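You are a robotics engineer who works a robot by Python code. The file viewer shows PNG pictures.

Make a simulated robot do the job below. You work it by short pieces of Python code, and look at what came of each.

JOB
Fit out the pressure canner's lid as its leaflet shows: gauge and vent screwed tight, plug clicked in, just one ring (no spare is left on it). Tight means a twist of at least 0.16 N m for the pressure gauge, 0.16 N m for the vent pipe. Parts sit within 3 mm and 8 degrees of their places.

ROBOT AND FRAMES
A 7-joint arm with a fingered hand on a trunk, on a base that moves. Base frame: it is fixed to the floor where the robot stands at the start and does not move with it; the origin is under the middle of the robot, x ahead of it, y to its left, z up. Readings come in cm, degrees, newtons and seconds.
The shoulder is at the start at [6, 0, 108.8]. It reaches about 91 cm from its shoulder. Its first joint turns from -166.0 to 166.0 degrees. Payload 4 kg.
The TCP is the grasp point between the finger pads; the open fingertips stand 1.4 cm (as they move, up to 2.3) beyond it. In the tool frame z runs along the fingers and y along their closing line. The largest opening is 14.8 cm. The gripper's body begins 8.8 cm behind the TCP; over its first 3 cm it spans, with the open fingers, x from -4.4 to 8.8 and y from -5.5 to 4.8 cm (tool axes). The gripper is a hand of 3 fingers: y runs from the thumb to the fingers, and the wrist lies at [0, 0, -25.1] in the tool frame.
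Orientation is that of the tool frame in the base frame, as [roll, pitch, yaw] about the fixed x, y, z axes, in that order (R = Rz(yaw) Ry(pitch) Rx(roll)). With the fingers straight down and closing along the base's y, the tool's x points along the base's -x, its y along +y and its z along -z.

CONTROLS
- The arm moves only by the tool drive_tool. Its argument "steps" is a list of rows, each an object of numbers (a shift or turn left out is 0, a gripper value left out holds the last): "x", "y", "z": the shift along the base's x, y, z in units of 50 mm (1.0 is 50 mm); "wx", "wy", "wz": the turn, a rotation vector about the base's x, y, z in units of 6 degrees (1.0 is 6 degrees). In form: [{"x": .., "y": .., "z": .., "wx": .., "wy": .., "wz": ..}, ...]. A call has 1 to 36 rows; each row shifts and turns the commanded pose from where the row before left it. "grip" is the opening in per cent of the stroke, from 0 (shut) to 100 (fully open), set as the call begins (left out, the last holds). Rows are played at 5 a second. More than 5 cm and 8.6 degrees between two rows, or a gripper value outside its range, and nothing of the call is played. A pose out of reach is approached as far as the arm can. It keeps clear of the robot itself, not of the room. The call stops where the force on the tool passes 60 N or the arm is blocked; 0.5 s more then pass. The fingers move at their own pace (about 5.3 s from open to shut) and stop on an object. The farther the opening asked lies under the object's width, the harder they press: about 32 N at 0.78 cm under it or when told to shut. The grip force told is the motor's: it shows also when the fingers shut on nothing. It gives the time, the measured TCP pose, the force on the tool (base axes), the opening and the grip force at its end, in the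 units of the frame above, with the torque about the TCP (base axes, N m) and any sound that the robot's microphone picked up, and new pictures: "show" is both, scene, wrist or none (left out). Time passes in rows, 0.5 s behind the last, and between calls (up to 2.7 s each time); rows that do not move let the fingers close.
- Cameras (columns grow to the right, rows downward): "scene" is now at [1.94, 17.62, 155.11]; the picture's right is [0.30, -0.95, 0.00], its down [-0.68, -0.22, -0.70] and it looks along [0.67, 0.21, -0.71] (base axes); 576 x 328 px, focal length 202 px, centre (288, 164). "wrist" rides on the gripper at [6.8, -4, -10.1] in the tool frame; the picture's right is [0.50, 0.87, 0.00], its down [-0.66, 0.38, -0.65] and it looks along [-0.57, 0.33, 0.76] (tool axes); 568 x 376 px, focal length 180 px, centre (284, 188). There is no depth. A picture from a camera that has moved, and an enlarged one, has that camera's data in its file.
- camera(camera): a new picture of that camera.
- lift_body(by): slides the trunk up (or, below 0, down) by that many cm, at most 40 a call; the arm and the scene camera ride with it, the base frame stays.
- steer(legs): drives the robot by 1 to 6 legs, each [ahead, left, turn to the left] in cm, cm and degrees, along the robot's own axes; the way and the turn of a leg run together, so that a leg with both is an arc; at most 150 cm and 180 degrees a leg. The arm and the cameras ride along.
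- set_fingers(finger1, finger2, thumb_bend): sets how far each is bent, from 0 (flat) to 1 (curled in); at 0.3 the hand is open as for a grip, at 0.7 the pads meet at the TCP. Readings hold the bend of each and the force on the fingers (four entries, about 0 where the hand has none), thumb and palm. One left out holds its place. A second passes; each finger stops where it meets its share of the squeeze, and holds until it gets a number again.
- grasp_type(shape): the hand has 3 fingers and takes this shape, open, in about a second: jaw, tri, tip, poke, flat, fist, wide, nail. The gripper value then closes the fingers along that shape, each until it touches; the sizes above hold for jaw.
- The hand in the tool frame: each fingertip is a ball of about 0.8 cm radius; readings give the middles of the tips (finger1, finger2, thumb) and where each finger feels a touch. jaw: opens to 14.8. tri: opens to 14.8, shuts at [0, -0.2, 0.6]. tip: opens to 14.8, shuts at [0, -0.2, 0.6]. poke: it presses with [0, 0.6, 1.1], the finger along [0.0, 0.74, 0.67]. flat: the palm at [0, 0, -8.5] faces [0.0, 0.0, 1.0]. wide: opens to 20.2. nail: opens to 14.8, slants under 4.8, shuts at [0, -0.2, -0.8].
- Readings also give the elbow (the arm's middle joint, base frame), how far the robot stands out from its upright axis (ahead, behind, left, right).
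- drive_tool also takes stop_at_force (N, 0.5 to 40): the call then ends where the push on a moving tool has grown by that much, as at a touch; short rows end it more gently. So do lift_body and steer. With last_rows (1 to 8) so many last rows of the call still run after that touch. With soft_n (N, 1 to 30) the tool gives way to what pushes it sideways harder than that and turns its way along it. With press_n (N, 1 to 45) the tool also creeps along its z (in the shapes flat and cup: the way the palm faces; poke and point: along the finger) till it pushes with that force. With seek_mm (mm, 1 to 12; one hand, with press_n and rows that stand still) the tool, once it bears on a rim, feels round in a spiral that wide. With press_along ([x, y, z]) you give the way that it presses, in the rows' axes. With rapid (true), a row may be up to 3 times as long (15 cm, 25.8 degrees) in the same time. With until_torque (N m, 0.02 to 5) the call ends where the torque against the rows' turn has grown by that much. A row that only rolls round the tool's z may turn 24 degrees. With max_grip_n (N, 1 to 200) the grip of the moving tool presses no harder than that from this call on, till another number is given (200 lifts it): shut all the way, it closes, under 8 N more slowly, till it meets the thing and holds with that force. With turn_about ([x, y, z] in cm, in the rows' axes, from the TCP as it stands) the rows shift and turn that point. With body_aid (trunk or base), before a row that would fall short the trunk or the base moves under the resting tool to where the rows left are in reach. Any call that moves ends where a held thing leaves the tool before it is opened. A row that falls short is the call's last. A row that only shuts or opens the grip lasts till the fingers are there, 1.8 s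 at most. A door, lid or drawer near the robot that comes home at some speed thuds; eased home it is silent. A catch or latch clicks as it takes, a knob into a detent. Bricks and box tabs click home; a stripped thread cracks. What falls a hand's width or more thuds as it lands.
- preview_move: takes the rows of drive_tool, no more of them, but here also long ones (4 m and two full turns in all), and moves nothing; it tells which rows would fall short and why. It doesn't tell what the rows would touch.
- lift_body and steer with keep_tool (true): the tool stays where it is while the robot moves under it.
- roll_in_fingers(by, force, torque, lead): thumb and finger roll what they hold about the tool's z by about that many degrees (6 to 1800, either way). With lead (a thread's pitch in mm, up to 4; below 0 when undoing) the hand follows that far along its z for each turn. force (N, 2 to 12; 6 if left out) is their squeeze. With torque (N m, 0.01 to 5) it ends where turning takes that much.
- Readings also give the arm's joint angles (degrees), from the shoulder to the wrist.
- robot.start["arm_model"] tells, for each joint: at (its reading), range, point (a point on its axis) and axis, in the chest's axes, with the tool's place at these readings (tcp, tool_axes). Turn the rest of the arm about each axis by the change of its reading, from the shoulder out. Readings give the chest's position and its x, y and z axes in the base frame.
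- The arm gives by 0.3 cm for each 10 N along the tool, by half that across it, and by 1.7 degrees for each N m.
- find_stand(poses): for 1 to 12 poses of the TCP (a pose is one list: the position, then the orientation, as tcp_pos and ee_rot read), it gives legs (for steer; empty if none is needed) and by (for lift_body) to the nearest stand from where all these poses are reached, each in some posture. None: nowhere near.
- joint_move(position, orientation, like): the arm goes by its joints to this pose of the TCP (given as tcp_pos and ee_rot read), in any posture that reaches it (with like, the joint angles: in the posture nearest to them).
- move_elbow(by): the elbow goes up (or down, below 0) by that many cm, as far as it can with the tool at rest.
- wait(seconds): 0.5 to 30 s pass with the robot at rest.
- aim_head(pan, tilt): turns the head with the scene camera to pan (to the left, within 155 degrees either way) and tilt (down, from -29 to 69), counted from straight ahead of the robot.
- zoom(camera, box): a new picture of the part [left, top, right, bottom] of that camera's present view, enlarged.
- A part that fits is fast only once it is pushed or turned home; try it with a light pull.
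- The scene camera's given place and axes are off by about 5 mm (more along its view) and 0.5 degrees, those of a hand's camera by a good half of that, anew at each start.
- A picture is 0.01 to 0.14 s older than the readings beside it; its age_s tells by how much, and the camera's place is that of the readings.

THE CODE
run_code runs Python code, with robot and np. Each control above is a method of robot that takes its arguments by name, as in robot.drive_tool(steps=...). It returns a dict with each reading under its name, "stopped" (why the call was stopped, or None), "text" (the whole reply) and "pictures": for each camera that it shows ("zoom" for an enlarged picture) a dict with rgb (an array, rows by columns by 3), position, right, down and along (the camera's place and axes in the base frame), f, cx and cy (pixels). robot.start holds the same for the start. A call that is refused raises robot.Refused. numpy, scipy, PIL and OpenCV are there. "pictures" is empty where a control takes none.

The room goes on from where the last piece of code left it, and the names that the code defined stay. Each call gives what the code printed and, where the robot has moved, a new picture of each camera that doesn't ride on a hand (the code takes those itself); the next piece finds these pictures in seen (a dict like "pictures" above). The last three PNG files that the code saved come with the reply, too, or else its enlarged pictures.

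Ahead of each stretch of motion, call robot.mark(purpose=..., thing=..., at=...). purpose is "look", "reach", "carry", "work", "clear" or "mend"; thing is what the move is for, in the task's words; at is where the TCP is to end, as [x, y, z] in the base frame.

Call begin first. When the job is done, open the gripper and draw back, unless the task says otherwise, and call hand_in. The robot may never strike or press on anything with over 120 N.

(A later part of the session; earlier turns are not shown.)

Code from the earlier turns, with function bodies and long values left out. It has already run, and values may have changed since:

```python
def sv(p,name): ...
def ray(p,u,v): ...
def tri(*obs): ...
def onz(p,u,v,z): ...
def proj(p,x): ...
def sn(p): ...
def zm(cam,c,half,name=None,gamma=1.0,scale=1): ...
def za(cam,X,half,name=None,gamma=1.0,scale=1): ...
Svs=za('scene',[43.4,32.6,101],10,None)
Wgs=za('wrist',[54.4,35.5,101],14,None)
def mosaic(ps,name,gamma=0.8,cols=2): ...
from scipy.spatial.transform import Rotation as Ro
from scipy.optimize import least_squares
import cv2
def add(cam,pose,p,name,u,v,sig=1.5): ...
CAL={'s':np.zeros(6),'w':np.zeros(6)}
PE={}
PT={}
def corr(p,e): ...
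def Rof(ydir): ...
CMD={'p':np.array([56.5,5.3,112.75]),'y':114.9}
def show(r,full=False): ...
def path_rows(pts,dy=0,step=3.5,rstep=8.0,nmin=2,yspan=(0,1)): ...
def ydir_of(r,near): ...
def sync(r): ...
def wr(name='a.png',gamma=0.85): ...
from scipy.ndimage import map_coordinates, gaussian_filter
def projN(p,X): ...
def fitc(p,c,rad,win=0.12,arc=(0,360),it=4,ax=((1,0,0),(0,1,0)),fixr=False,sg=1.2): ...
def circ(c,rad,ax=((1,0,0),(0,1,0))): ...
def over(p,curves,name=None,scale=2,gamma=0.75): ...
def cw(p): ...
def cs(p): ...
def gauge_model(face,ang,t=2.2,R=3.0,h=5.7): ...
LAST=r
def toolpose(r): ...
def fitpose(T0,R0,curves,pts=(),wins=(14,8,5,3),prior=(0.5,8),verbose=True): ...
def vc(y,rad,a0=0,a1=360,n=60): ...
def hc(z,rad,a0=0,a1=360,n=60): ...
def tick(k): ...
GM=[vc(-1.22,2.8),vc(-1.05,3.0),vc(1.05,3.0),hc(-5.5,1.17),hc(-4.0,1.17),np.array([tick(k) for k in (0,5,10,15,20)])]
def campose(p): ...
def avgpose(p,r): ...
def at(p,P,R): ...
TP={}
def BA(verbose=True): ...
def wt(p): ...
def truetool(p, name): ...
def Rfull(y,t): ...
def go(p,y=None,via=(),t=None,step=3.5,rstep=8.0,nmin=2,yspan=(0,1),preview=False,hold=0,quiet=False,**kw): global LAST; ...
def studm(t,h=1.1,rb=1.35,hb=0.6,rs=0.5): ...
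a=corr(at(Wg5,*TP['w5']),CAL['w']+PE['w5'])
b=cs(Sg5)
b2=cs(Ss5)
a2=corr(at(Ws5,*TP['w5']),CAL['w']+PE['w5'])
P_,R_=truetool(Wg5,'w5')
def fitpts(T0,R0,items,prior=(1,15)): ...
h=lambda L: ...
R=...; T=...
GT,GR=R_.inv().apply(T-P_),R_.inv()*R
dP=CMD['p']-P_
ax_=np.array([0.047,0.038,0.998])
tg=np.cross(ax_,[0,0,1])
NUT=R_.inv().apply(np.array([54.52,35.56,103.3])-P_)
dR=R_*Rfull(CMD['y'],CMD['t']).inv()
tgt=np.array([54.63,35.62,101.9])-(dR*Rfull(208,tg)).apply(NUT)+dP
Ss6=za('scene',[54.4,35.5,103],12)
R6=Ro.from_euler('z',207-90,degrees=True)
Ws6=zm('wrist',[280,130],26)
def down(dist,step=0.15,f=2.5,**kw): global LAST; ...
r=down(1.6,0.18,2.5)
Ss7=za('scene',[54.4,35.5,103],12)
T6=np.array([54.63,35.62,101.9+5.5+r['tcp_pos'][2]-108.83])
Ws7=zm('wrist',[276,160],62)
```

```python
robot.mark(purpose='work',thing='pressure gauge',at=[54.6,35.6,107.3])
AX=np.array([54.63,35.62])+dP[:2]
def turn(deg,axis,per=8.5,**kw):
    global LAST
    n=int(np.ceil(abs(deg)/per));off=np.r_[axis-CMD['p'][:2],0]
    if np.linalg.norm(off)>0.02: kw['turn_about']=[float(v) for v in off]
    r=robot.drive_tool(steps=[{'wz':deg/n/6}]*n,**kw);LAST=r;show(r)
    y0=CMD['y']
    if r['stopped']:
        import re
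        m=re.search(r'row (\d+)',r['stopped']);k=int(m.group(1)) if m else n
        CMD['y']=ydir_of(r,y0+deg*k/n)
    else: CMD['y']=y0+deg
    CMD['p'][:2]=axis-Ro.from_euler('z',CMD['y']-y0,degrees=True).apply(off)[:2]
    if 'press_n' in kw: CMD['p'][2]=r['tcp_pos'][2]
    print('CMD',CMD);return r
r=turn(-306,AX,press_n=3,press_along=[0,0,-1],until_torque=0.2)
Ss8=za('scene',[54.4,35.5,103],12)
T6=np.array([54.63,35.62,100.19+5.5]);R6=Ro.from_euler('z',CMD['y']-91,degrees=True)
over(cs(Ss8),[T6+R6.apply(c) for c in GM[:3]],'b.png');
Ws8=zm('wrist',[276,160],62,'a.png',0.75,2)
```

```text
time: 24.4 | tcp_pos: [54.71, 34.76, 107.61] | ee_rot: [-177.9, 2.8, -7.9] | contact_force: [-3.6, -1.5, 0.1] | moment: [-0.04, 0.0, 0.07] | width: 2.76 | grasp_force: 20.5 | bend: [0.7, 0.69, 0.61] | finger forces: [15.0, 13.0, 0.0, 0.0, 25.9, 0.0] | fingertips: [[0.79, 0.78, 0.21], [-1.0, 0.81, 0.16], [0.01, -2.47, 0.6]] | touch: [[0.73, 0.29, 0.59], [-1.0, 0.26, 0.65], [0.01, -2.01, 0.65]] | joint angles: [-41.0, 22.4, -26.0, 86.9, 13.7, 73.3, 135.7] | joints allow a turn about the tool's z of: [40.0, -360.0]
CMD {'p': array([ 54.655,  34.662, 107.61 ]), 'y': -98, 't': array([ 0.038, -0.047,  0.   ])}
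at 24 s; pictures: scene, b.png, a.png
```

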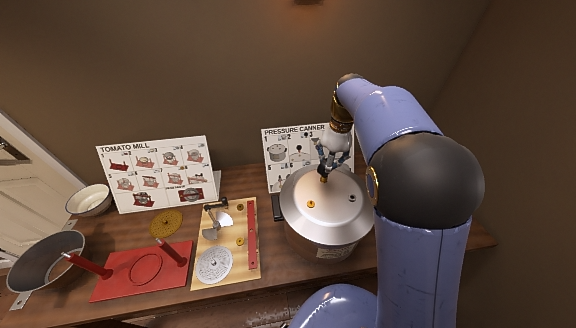

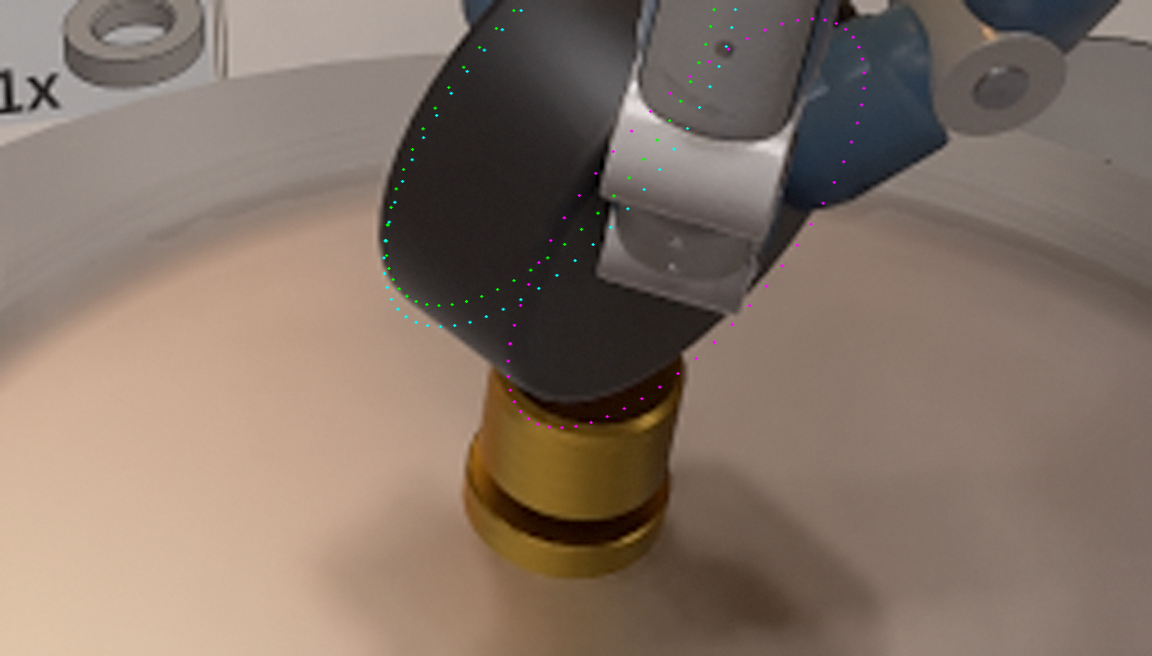

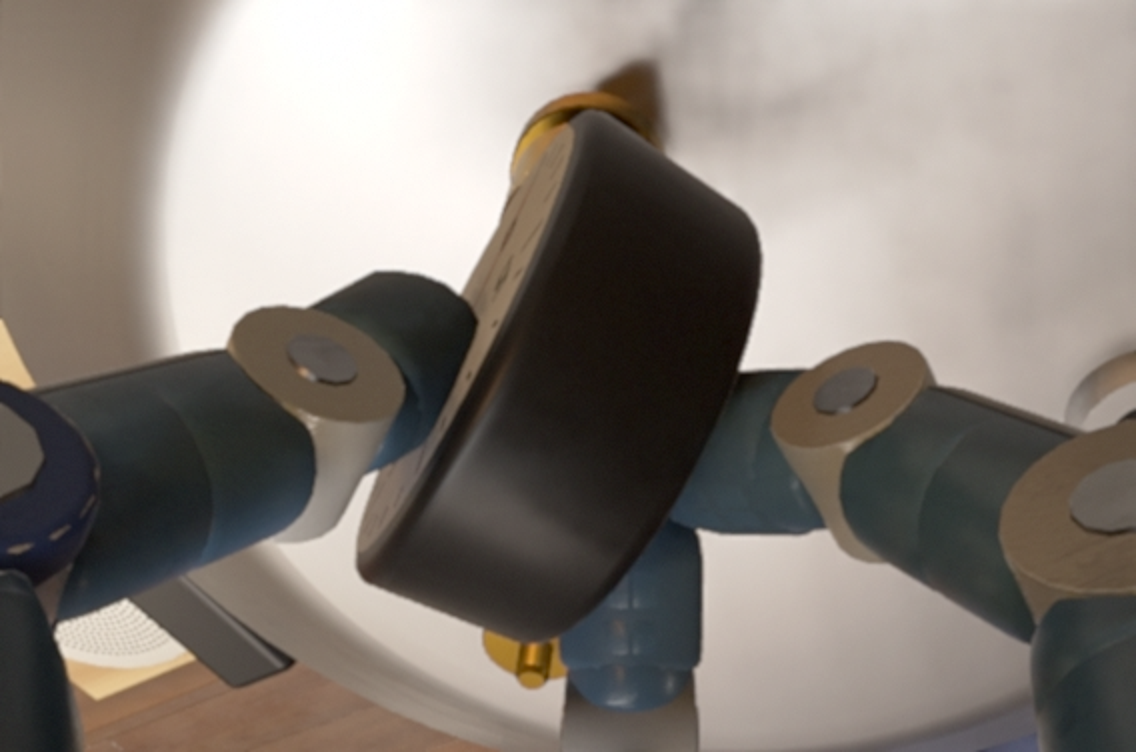

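```python
def profile(p,axis,rad,z0,z1):
    q=cs(p);d=q['position'][:2]-axis;a0=np.arctan2(d[1],d[0]);zs=np.arange(z0,z1,0.005)
    th=a0+np.radians(np.linspace(-25,25,21))
    X=np.stack([axis[0]+rad*np.cos(th)[None]+0*zs[:,None],axis[1]+rad*np.sin(th)[None]+0*zs[:,None],zs[:,None]+0*th[None]],-1)
    uv=projN(q,X)-0.5;v=map_coordinates(q['rgb'][...,1].astype(float),[uv[...,1],uv[...,0]],order=3).mean(1)
    g=np.gradient(gaussian_filter(v,4));from scipy.signal import find_peaks
    pk=find_peaks(np.abs(g),height=np.abs(g).max()*0.25)[0];return [(round(zs[i],3),round(g[i],2)) for i in pk]
GS=np.array([54.63,35.62])
print(profile(Ss7,GS,1.15,99.5,102.6));print(profile(Ss8,GS,1.15,99.5,102.6))
print(robot.preview_move(steps=[{'wz':-35/6},{'wz':360/6},{'wz':-360/6}][:2])['text'])
over(corr(at(Wgs,*TP['w1']),CAL['w']+PE['w1']),[np.array([[54.63,35.62-0.5,100.19+0.15*k] for k in range(8)])],'a.png',scale=3);
```

```text
[(np.float64(100.04), np.float64(-2.8)), (np.float64(100.685), np.float64(3.01)), (np.float64(102.53), np.float64(-3.29))]
[(np.float64(100.035), np.float64(-2.72)), (np.float64(100.56), np.float64(2.86)), (np.float64(102.175), np.float64(-1.47)), (np.float64(102.41), np.float64(-1.52))]
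every row is in reach
fingertips at the last pose, as now bent (base frame): [[54.7, 33.6, 107.3], [53.5, 34.8, 107.3], [56.4, 36.5, 107.0]]
at 24 s; pictures: scene, a.png
```

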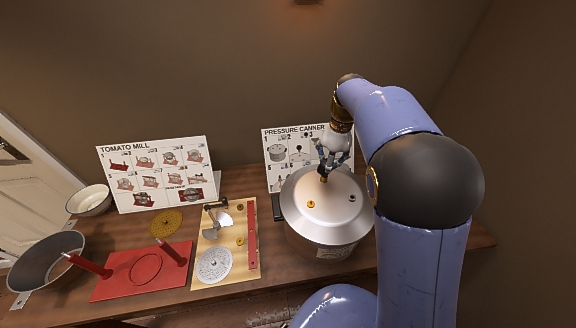

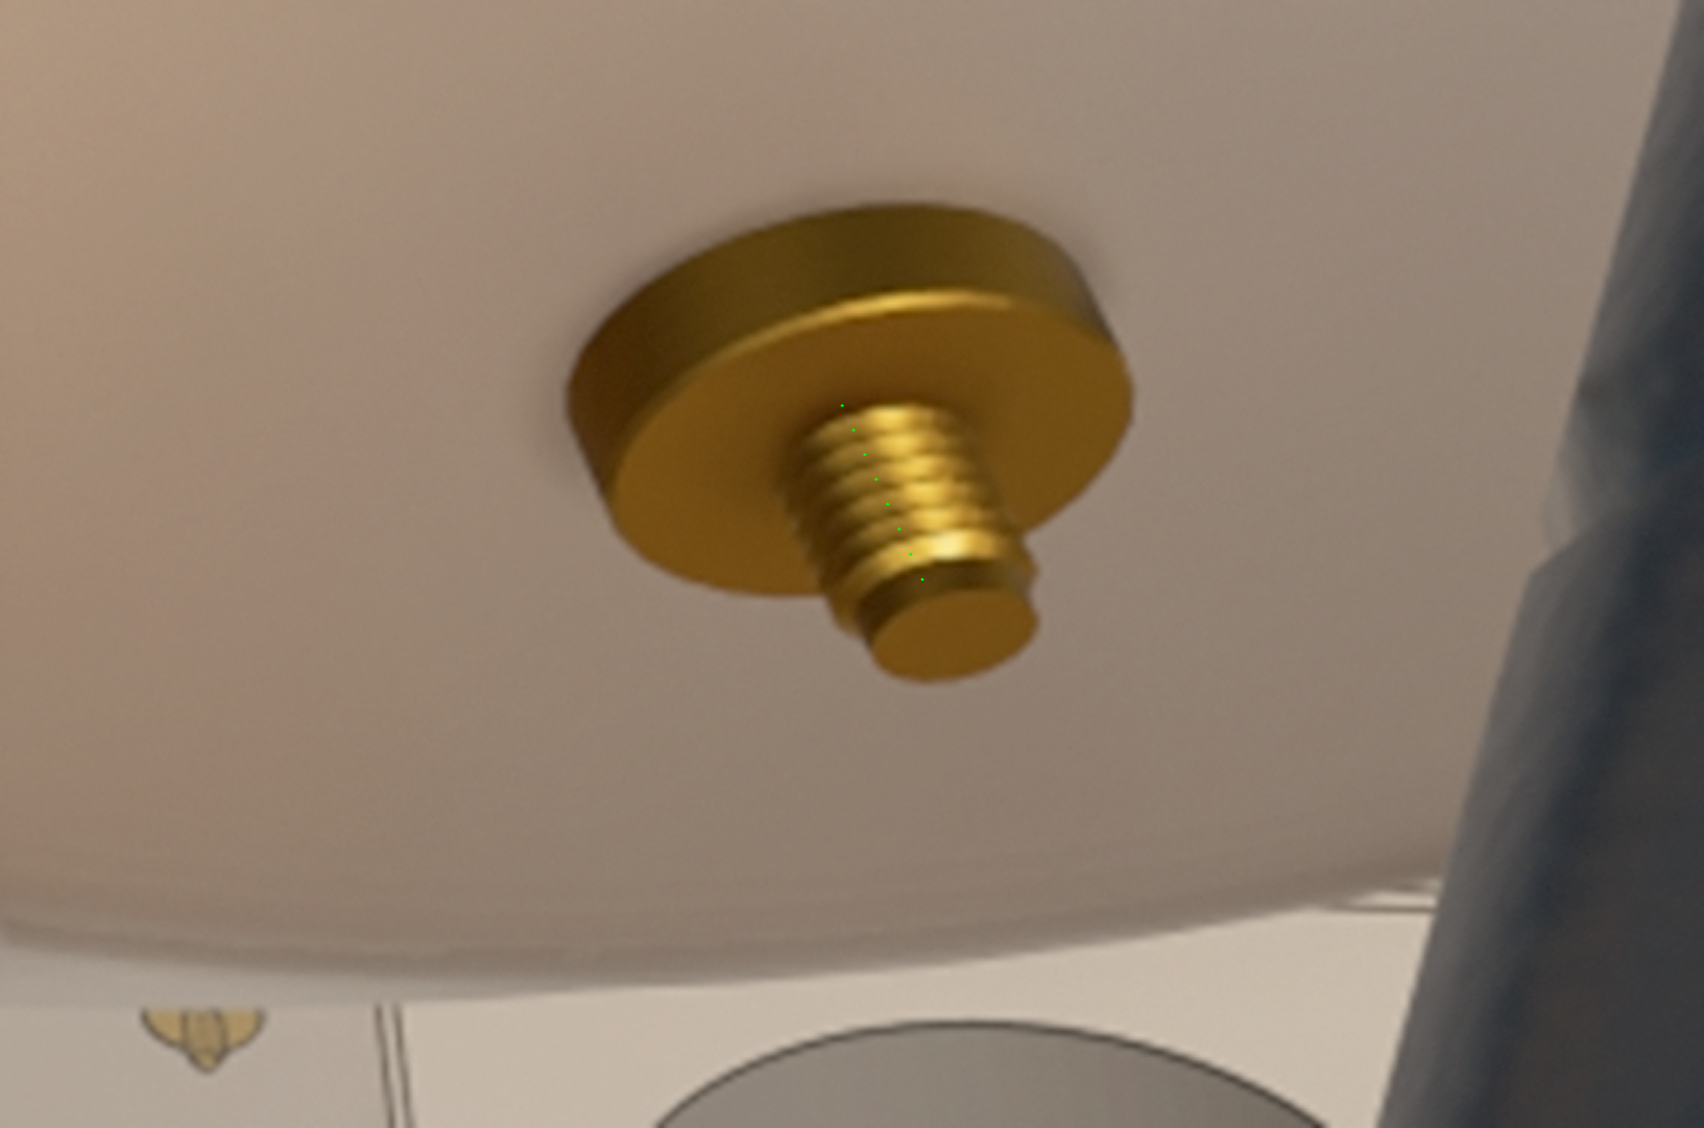

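```python
r=turn(-32,AX,press_n=3,press_along=[0,0,-1],until_torque=0.2)
def uvec(a): return np.array([np.cos(np.radians(a)),np.sin(np.radians(a))])
def rewind(pxy,z,y,grip,wait=2):
    global LAST
    p1=np.r_[pxy,z];d=(p1-CMD['p'])/5/2
    w=np.degrees((Rof(CMD['y'])*Rfull(CMD['y'],CMD['t']).inv()).as_rotvec())/6/2
    rows=[{'x':0}]*wait
    if np.abs(d).max()>1e-4 or np.abs(w).max()>1e-4: rows+=[dict(x=float(d[0]),y=float(d[1]),z=float(d[2]),wx=float(w[0]),wy=float(w[1]),wz=float(w[2]))]*2
    dy=y-CMD['y'];n=int(np.ceil(abs(dy)/23.5+1));ww=np.r_[0.5,np.ones(n-2),0.5];ww=ww/ww.sum()*dy
    rows+=[{'wz':float(a/6)} for a in ww]
    r=robot.drive_tool(steps=rows,grip=grip);LAST=r;show(r)
    CMD['p']=p1;CMD['t']=np.zeros(3);CMD['y']=y if not r['stopped'] else ydir_of(r,y)
    return r
if not r['stopped']:
    r=robot.drive_tool(steps=[{'x':0}],grip=63);show(r)
    Ss9=za('scene',[54.4,35.5,104],16,'b.png',0.75,2);print(profile(Ss9,GS,1.15,99.5,102.6))
    W9=wr()
```

```text
time: 25.6 | tcp_pos: [54.15, 34.75, 107.42] | ee_rot: [-177.9, 2.7, -40.0] | contact_force: [-2.3, 0.9, 3.6] | moment: [-0.01, 0.04, 0.04] | width: 2.76 | grasp_force: 20.5 | bend: [0.7, 0.69, 0.61] | finger forces: [15.1, 12.8, 0.0, 0.1, 26.6, 0.0] | fingertips: [[0.79, 0.78, 0.21], [-1.0, 0.81, 0.16], [0.01, -2.47, 0.6]] | touch: [[0.71, 0.23, 0.64], [-1.0, 0.32, 0.67], [0.02, -2.09, 0.58]] | joint angles: [-46.6, 21.4, -31.6, 89.6, 14.8, 70.9, 167.3] | joints allow a turn about the tool's z of: [40.0, -360.0]
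CMD {'p': array([ 54.121,  34.749, 107.42 ]), 'y': -130, 't': array([ 0.038, -0.047,  0.   ])}
time: 27.7 | tcp_pos: [54.15, 34.76, 107.4] | ee_rot: [-177.9, 2.7, -40.0] | contact_force: [0.9, 0.2, -0.2] | mean force: [-0.49, -0.1, 0.35] | moment: [0.01, -0.03, 0.01] | width: 9.3 | grasp_force: 0.1 | bend: [0.45, 0.45, 0.45] | finger forces: [0.0, 0.0, 0.0, 0.1, 0.0, 0.1] | fingertips: [[4.61, 2.75, 0.64], [-4.68, 2.72, 0.6], [0.04, -5.51, 0.63]] | joint angles: [-46.7, 21.3, -31.6, 89.6, 14.8, 70.8, 167.4] | joints allow a turn about the tool's z of: [40.0, -360.0]
[(np.float64(99.93), np.float64(0.88)), (np.float64(100.055), np.float64(-2.74)), (np.float64(100.555), np.float64(2.5)), (np.float64(102.4), np.float64(-2.52))]
at 28 s; pictures: scene, b.png, a.png
```

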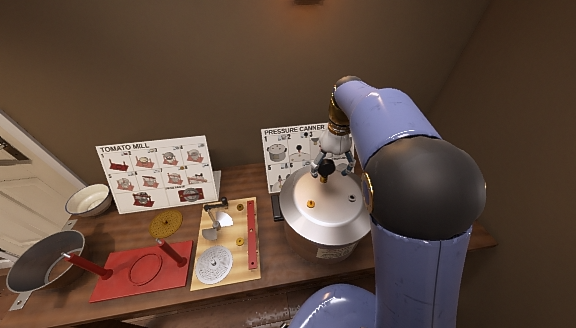

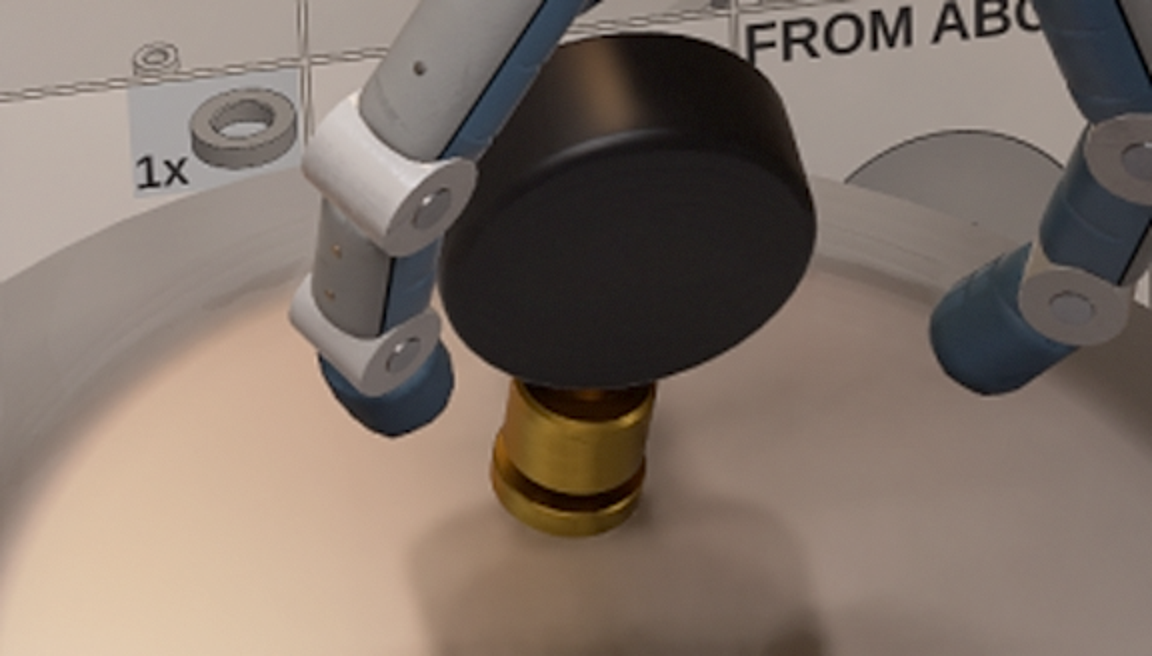

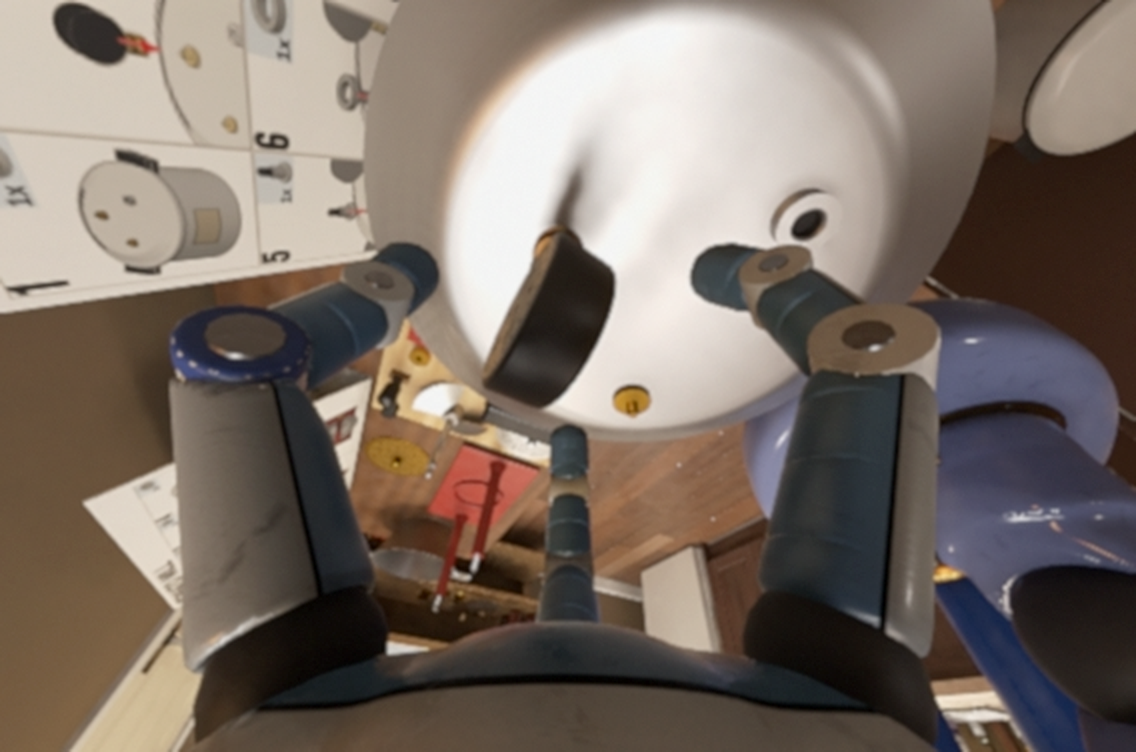

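```python
LAST=r;TP['w9']=avgpose(W9,r)
Wv9=zm('wrist',[316,200],20);Wb9=zm('wrist',[404,112],24);Wg9=zm('wrist',[276,160],62)
q=cw(at(Wb9,*TP['w9']));c,rad,e=fitc(q,PT['bush'],0.745,0.06,fixr=True);print('bush',c,rad,e);o1=over(q,[circ(c,rad)],scale=1);cb9=c
q=cw(at(Wv9,*TP['w9']));c0=onz(cw(at(W9,*TP['w9'])),316,200.5,100.19);c,rad,e=fitc(q,c0,1.3,0.08);print('vb',c,rad,e);o2=over(q,[circ(c,rad),circ(c+[0,0,1.07],0.3)],scale=1);cv9=c
q=cs(Svs);c,rad,e=fitc(q,onz(q,293,176,100.19),1.3,0.06);print('vb',c,rad,e);o3=over(q,[circ(c,rad),circ(c+[0,0,1.07],0.3)],scale=1);cvs=c
mosaic([o1,o2,o3],'c.png',1)
print(robot.preview_move(steps=[{'wz':357/6},{'wz':-360/6}])['text'])
```

```text
bush [ 54.449  24.416 100.491] 0.7449996384240934 0.0020285344413484285
vb [ 43.862  32.791 100.19 ] 1.3532239455066475 0.01463623786917112
vb [ 43.684  32.717 100.19 ] 1.2727859456255162 0.008989324231435392
every row is in reach
fingertips at the last pose, as now bent (base frame): [[55.7, 29.7, 106.6], [49.0, 35.9, 107.0], [58.0, 38.8, 107.1]]
at 28 s; pictures: scene, c.png
```

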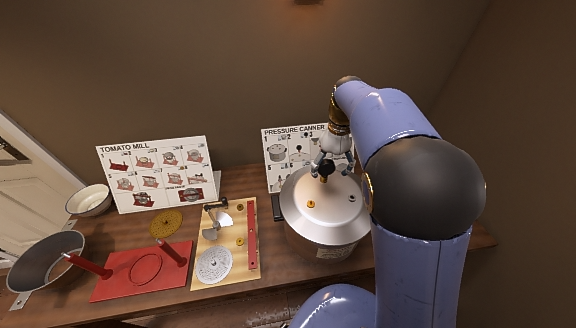

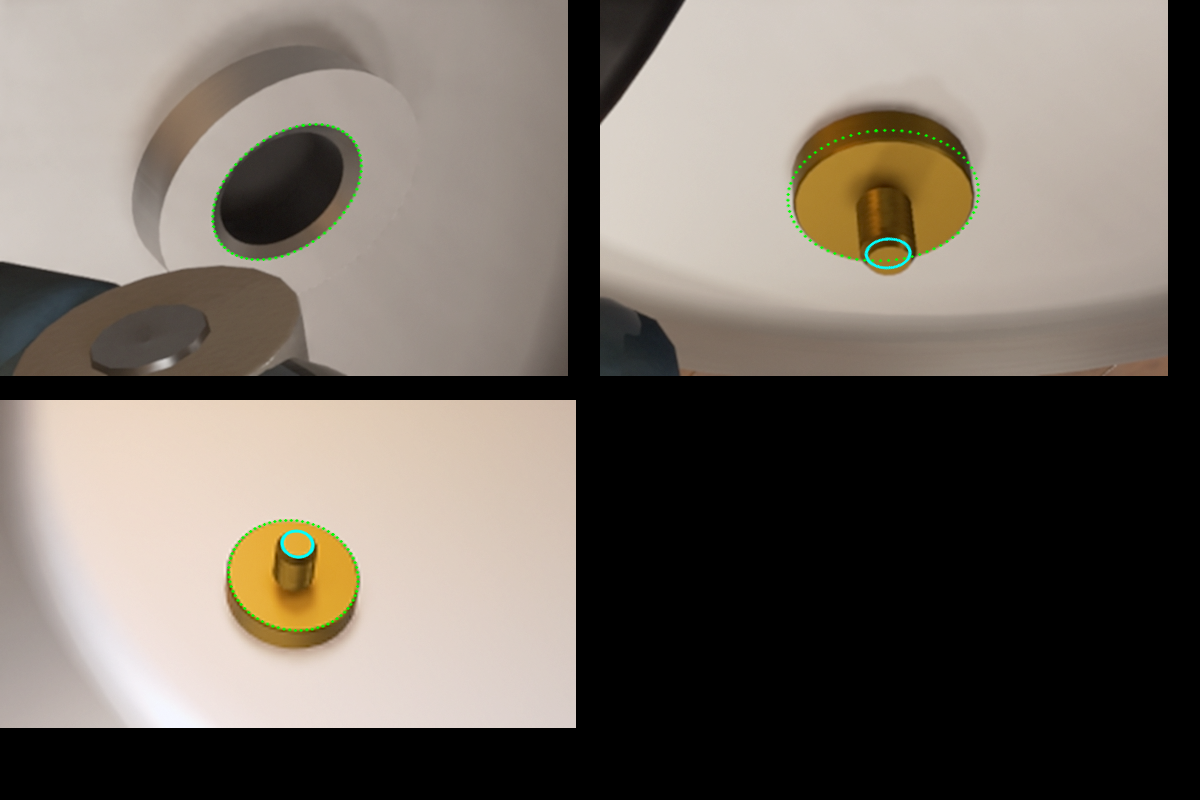

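```python
add('w','w9',at(Wb9,*TP['w9']),'bush',*proj(cw(at(Wb9,*TP['w9'])),cb9),0.7)
add('w','w9',at(Wv9,*TP['w9']),'vs',288,260.5,1.2)
AX=np.array([54.61,35.61])
r=rewind(AX+0.8*uvec(227),106.9,227,63,wait=0)
if not r['stopped']:
    r=robot.drive_tool(steps=[{'x':0}]*2,grip=0,max_grip_n=14);LAST=r;show(r)
    wr()
```

```text
time: 31.8 | tcp_pos: [54.26, 35.03, 106.94] | ee_rot: [-179.8, -0.4, -42.6] | contact_force: [0.1, -0.2, 0.3] | moment: [0.0, -0.01, 0.02] | width: 9.34 | grasp_force: 0.1 | bend: [0.45, 0.45, 0.45] | finger forces: [0.0, 0.1, 0.0, 0.1, 0.1, 0.0] | fingertips: [[4.69, 2.65, 0.54], [-4.75, 2.82, 0.7], [0.04, -5.51, 0.63]] | joint angles: [-2.4, 23.2, 29.7, 87.8, -12.1, 72.0, -168.5] | joints allow a turn about the tool's z of: [360.0, -40.0]
time: 36.3 | tcp_pos: [54.19, 35.01, 106.85] | ee_rot: [-179.8, -0.2, -43.0] | contact_force: [-4.3, -1.1, -0.4] | mean force: [-1.27, -0.28, 0.08] | moment: [0.03, -0.01, -0.03] | width: 2.3 | grasp_force: 14.2 | bend: [0.68, 0.7, 0.61] | finger forces: [7.1, 12.6, 0.1, 0.1, 14.8, 0.0] | fingertips: [[1.06, 0.85, 0.32], [-0.29, 0.92, 0.52], [-0.01, -2.52, 0.62]] | touch: [[1.0, 0.33, 0.3], [-0.23, 0.49, 0.54], [0.02, -2.01, 0.62]] | joint angles: [-2.4, 23.1, 29.7, 88.0, -12.0, 71.9, -168.2] | joints allow a turn about the tool's z of: [360.0, -40.0]
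at 36 s; pictures: scene, a.png
```

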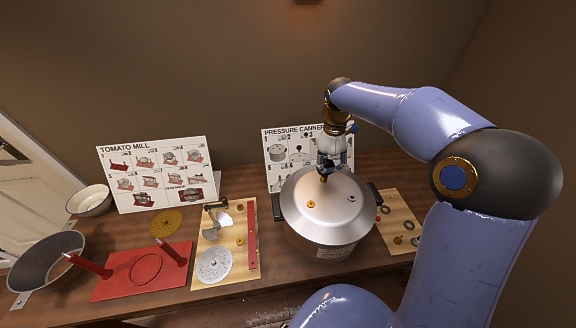

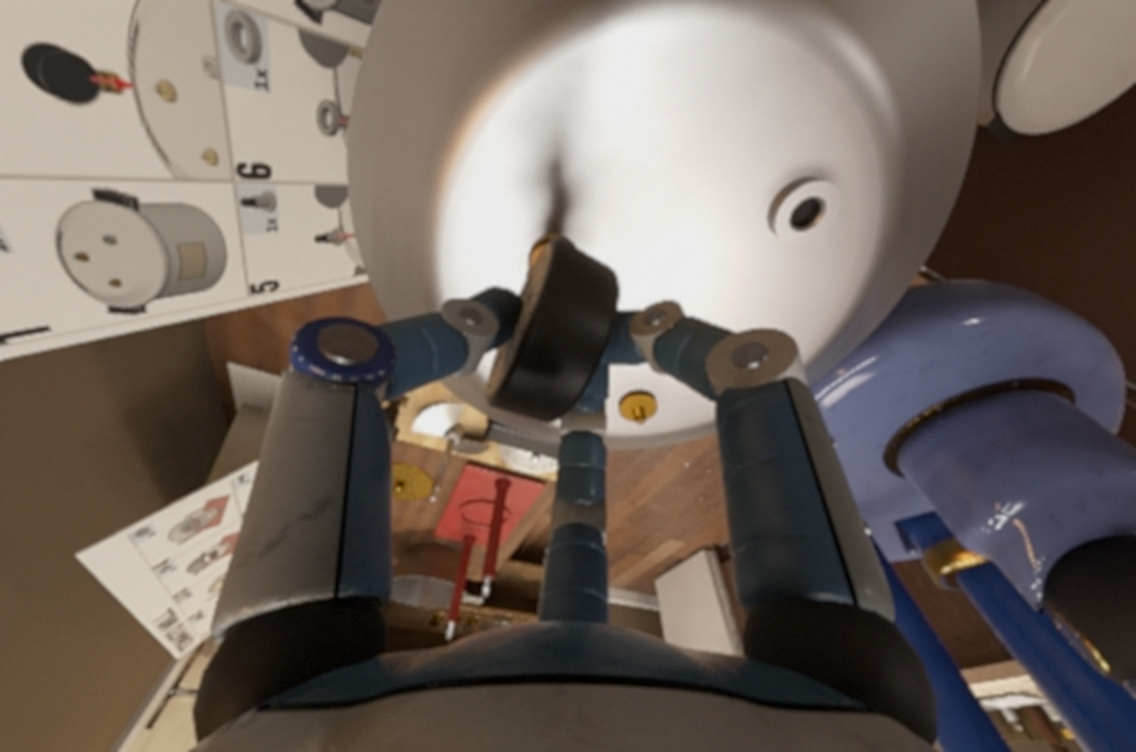

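```python
def stroke(deg,axis,per=12,pitch=0.15,**kw):
    global LAST
    n=int(np.ceil(abs(deg)/per));off=np.r_[axis-CMD['p'][:2],0]
    r=robot.drive_tool(steps=[{'wz':deg/n/6,'z':pitch*deg/360/n/5}]*n,turn_about=[float(v) for v in off],rapid=True,**kw);LAST=r;show(r)
    y0=CMD['y']
    if r['stopped']:
        import re
        m=re.search(r'row (\d+)',r['stopped']);k=int(m.group(1)) if m else n
        CMD['y']=ydir_of(r,y0+deg*k/n)
    else: CMD['y']=y0+deg
    CMD['p'][:2]=axis-Ro.from_euler('z',CMD['y']-y0,degrees=True).apply(off)[:2];CMD['p'][2]+=pitch*(CMD['y']-y0)/360
    print('CMD',CMD);return r
try:
    r=turn(-360,AX,per=12,press_n=2,until_torque=0.2)
except robot.Refused as e:
    print('refused',e); r=stroke(-360,AX,12,until_torque=0.2)
Ss10=za('scene',[54.4,35.5,103],12,'b.png',0.75,2);print(profile(Ss10,GS,1.15,99.5,102.6));wr();
```

```text
time: 42.7 | tcp_pos: [54.0, 34.97, 106.6] | ee_rot: [-179.9, -0.1, -42.9] | contact_force: [-6.7, -2.9, 3.4] | moment: [0.0, 0.01, 0.08] | width: 2.55 | grasp_force: 14.1 | bend: [0.68, 0.71, 0.6] | finger forces: [8.9, 16.0, 0.0, 0.1, 17.8, 0.0] | fingertips: [[1.36, 0.64, 0.31], [-0.28, 0.83, 0.57], [0.02, -2.6, 0.58]] | touch: [[1.16, 0.24, 0.27], [-0.21, 0.29, 0.5], [0.04, -2.1, 0.64]] | joint angles: [-48.4, 23.6, -32.3, 88.3, 12.9, 71.8, 172.1] | joints allow a turn about the tool's z of: [0.0, -360.0]
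CMD {'p': array([ 54.064,  35.025, 106.6  ]), 'y': -133, 't': array([0., 0., 0.])}
[(np.float64(100.05), np.float64(-2.84)), (np.float64(100.405), np.float64(2.88)), (np.float64(102.03), np.float64(-1.05)), (np.float64(102.26), np.float64(-1.66))]
at 43 s; pictures: scene, b.png, a.png
```

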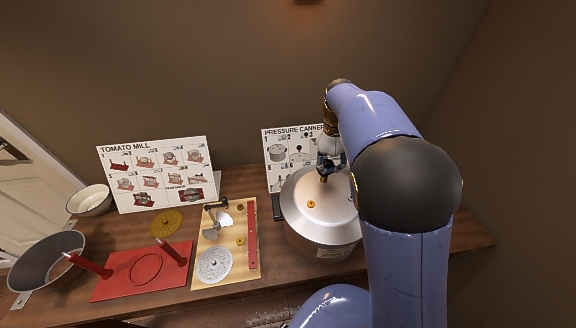

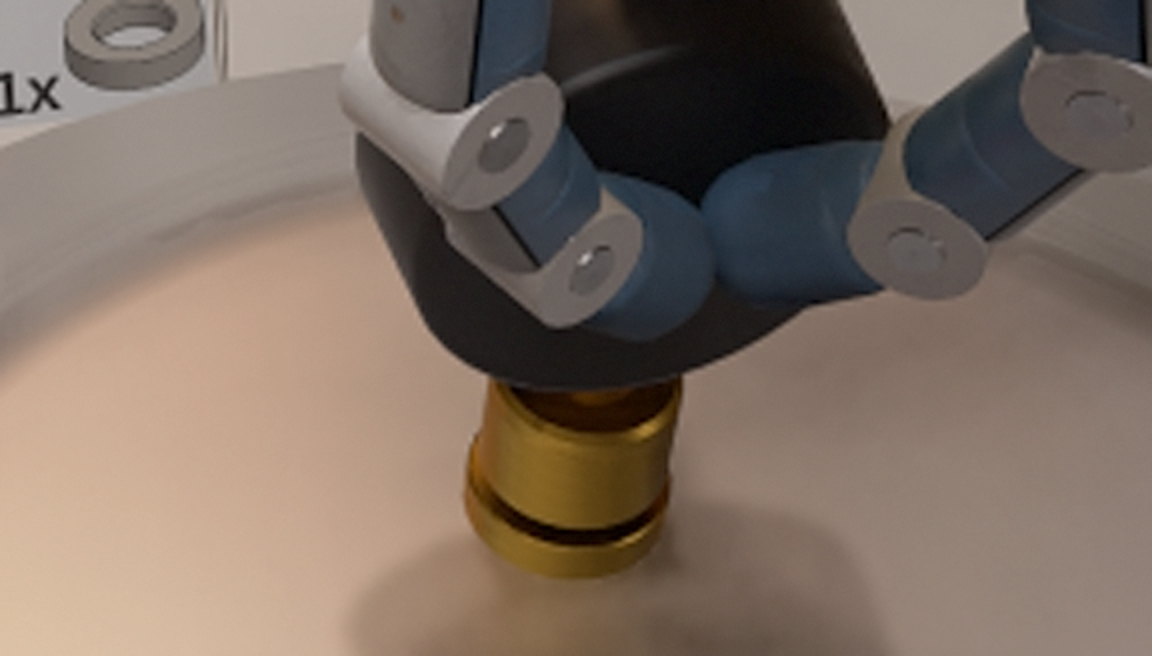

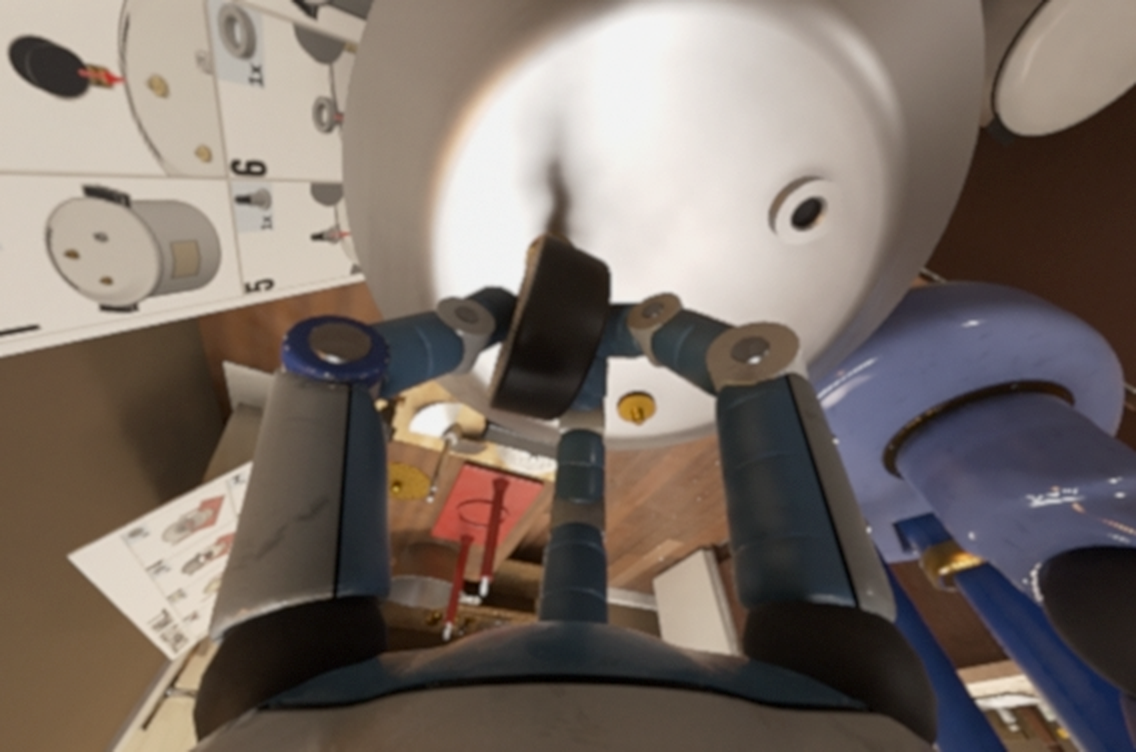

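```python
r=robot.drive_tool(steps=[{'x':0}],grip=61,max_grip_n=25);LAST=r;show(r)
def gauge_yaw(y0,z0,name='a.png'):
    p_=zm('wrist',[276,165],66);a=cw(at(p_,*avgpose(p_,LAST)))
    s_=za('scene',[54.4,35.5,105],16);b=cs(s_)
    best=[]
    g=gaussian_filter(a['rgb'].astype(float).mean(2),1);gs_=gaussian_filter(b['rgb'].astype(float).mean(2),1)
    T=np.r_[GS,z0]
    for y in np.arange(y0-30,y0+30,1.0):
        R=Ro.from_euler('z',y-90,degrees=True);sc=0
        for pic,im in ((a,g),(b,gs_)):
            uv=projN(pic,T+R.apply(np.r_[vc(-1.0,3.02),vc(1.0,3.02),vc(-1.2,2.8),vc(1.2,2.8)]));hull=cv2.convexHull((uv-0.5).astype(np.float32))
            m=np.zeros(im.shape,np.uint8);cv2.fillConvexPoly(m,hull.round().astype(np.int32),1)
            k=np.ones((9,9),np.uint8);sc+=im[(cv2.dilate(m,k)-m)>0].mean()-im[(m-cv2.erode(m,k))>0].mean()
        best.append((sc,y))
    y=max(best)[1];R=Ro.from_euler('z',y-90,degrees=True)
    mosaic([over(a,[T+R.apply(c) for c in GM[:3]],scale=1),over(b,[T+R.apply(c) for c in GM[:3]],scale=1)],name,1)
    return y
gy=gauge_yaw(-118,105.85);print(gy)
```

```text
time: 45.4 | tcp_pos: [53.98, 34.99, 106.58] | ee_rot: [-179.9, -0.1, -43.0] | contact_force: [-0.6, -0.7, -0.4] | mean force: [-0.27, -0.65, 0.39] | moment: [0.02, 0.0, -0.02] | width: 9.13 | grasp_force: 0.1 | bend: [0.46, 0.46, 0.45] | finger forces: [0.1, 0.0, 0.0, 0.1, 0.0, 0.0] | fingertips: [[4.56, 2.59, 0.55], [-4.65, 2.65, 0.6], [-0.07, -5.42, 0.48]] | joint angles: [-48.6, 23.4, -32.3, 88.6, 12.8, 71.7, 172.4] | joints allow a turn about the tool's z of: [0.0, -360.0]
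-124.0
at 45 s; pictures: scene, a.png
```

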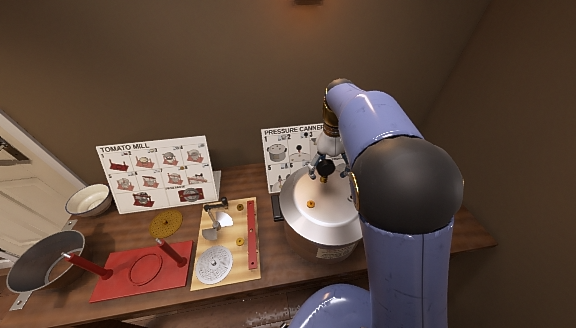

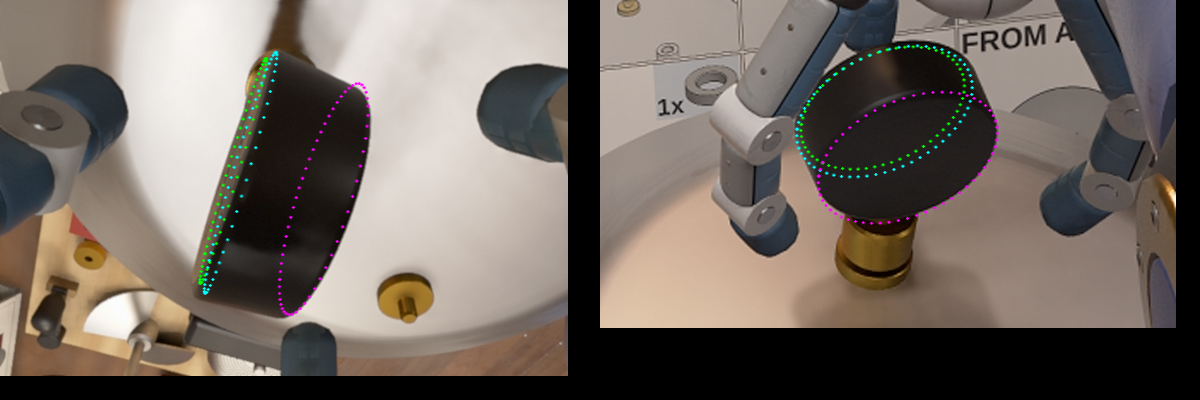

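```python
r=rewind(AX+0.65*uvec(56),106.45,56,61,wait=0)
r=robot.drive_tool(steps=[{'x':0}],grip=29);LAST=r;show(r)
r=robot.set_fingers(finger1=0.63,finger2=0.63,thumb_bend=0.63);LAST=r;show(r)
wr();
```

```text
time: 48.1 | tcp_pos: [55.1, 36.13, 106.56] | ee_rot: [179.8, -0.1, 146.3] | contact_force: [0.6, -0.4, -0.2] | moment: [0.01, 0.01, 0.02] | width: 9.13 | grasp_force: 0.1 | bend: [0.46, 0.46, 0.45] | finger forces: [0.0, 0.0, 0.0, 0.0, 0.0, 0.1] | fingertips: [[4.56, 2.59, 0.55], [-4.65, 2.65, 0.6], [-0.07, -5.42, 0.48]] | joint angles: [-21.4, 23.6, 3.9, 84.7, -1.5, 71.6, -5.8] | joints allow a turn about the tool's z of: [190.0, -210.0]
time: 49.7 | tcp_pos: [55.08, 36.17, 106.56] | ee_rot: [179.7, -0.1, 145.9] | contact_force: [-0.4, 0.1, -0.3] | mean force: [-0.24, 0.01, -0.05] | moment: [-0.01, 0.01, -0.01] | width: 4.3 | grasp_force: 0.1 | bend: [0.59, 0.59, 0.58] | finger forces: [0.1, 0.0, 0.0, 0.1, 0.1, 0.0] | fingertips: [[2.56, 1.5, 0.56], [-2.51, 1.48, 0.55], [0.03, -2.94, 0.56]] | joint angles: [-21.5, 23.6, 3.9, 84.7, -1.5, 71.6, -5.5] | joints allow a turn about the tool's z of: [190.0, -210.0]
time: 50.8 | tcp_pos: [54.98, 36.13, 106.58] | ee_rot: [179.9, -0.3, 145.9] | contact_force: [-2.3, -3.4, 1.9] | mean force: [-1.33, -1.29, 1.4] | moment: [-0.02, 0.0, -0.06] | width: 2.45 | grasp_force: 13.7 | bend: [0.62, 0.62, 0.64] | finger forces: [7.7, 4.1, 0.0, 0.1, 16.0, 0.0] | fingertips: [[1.73, 1.25, 0.68], [-1.8, 1.22, 0.64], [0.02, -2.27, 0.85]] | touch: [[1.78, 0.69, 0.73], [-1.84, 0.58, 0.68], [-0.06, -1.84, 0.75]] | joint angles: [-21.5, 23.5, 3.9, 84.6, -1.4, 71.8, -5.4]
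at 51 s; pictures: scene, a.png
```

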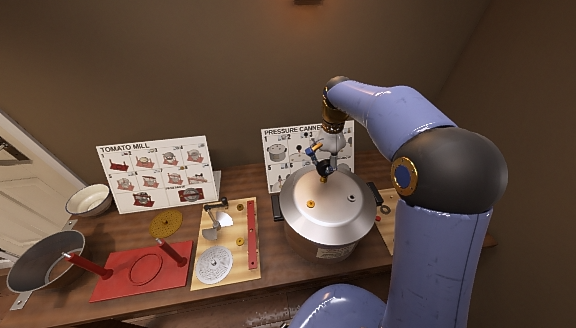

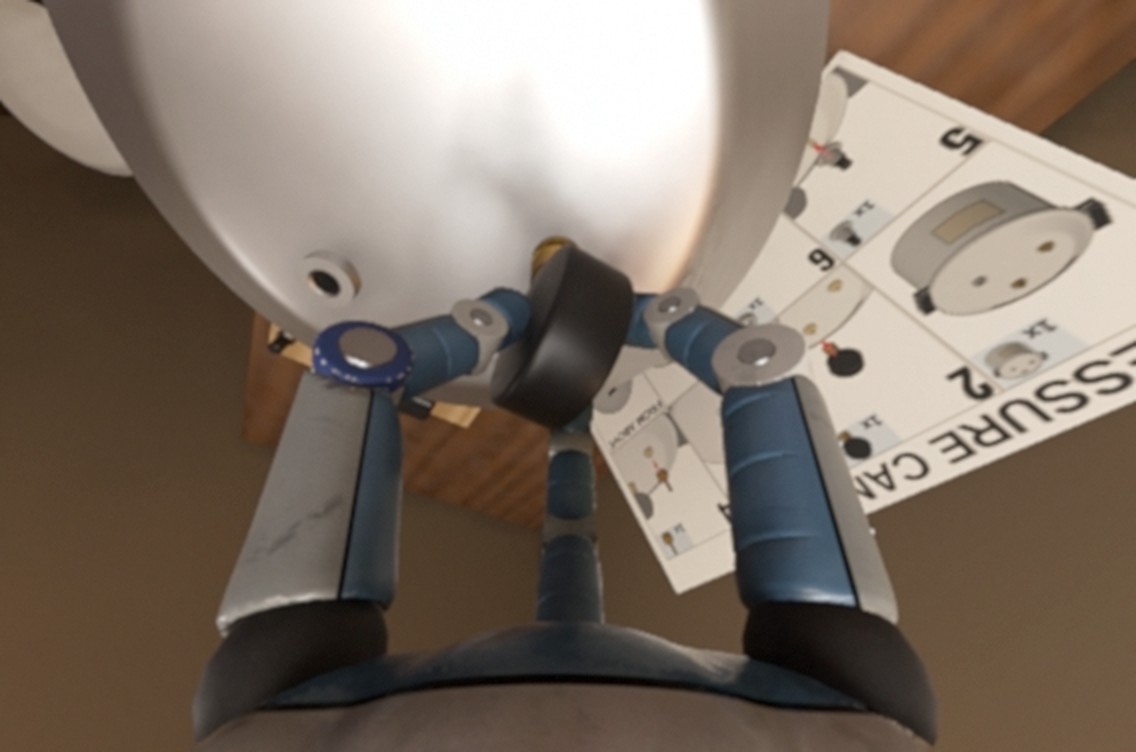

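```python
Wb11=zm('wrist',[163,141],24);TP['w11']=avgpose(Wb11,LAST)
q=cw(at(Wb11,*TP['w11']));c,rad,e=fitc(q,PT['bush'],0.745,0.06,fixr=True);print('bush',c,rad,e);over(q,[circ(c,rad),circ(PT['bush'],0.745)],'c.png',scale=1);cb11=c
r=turn(-188,AX,per=12,press_n=2,until_torque=0.2)
Ss11=za('scene',[54.4,35.5,102],10,'b.png',0.75,2);print(profile(Ss11,GS,1.15,99.5,102.6))
if not r['stopped']:
    r=robot.drive_tool(steps=[{'x':0}],grip=60);LAST=r;show(r)
    gy=gauge_yaw(-128,105.8);print(gy)
```

```text
bush [ 54.457  24.244 100.491] 0.7450006397946441 0.004441323454254742
time: 54.5 | tcp_pos: [54.23, 35.18, 106.21] | ee_rot: [-179.8, 0.0, -42.0] | contact_force: [-0.9, 2.4, 4.2] | moment: [0.02, -0.02, 0.05] | width: 2.42 | grasp_force: 10.1 | bend: [0.62, 0.63, 0.64] | finger forces: [4.0, 5.2, 0.1, 0.0, 10.8, 0.0] | fingertips: [[2.05, 1.11, 0.68], [-1.62, 1.59, 0.73], [0.07, -2.2, 0.75]] | touch: [[1.98, 0.56, 0.67], [-1.7, 0.9, 0.68], [0.08, -1.71, 0.7]] | joint angles: [-45.8, 23.6, -28.9, 88.2, 12.0, 71.0, 172.0] | joints allow a turn about the tool's z of: [0.0, -360.0]
CMD {'p': array([ 54.175,  35.127, 106.21 ]), 'y': -132, 't': array([0., 0., 0.])}
[(np.float64(100.05), np.float64(-2.42)), (np.float64(100.33), np.float64(2.93)), (np.float64(101.945), np.float64(-1.18)), (np.float64(102.18), np.float64(-1.65))]
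time: 56.3 | tcp_pos: [54.29, 35.09, 105.89] | ee_rot: [-180.0, 0.0, -41.6] | contact_force: [0.3, -0.8, -0.2] | mean force: [-0.23, 0.38, 1.09] | moment: [0.0, 0.0, -0.01] | width: 8.93 | grasp_force: 0.1 | bend: [0.46, 0.46, 0.46] | finger forces: [0.1, 0.0, 0.1, 0.0, 0.0, 0.0] | fingertips: [[4.5, 2.58, 0.57], [-4.56, 2.63, 0.54], [-0.05, -5.16, 0.62]] | joint angles: [-45.7, 23.7, -28.8, 88.4, 11.9, 70.9, 171.6] | joints allow a turn about the tool's z of: [0.0, -360.0]
-130.0
at 56 s; pictures: scene, c.png, b.png, a.png
```

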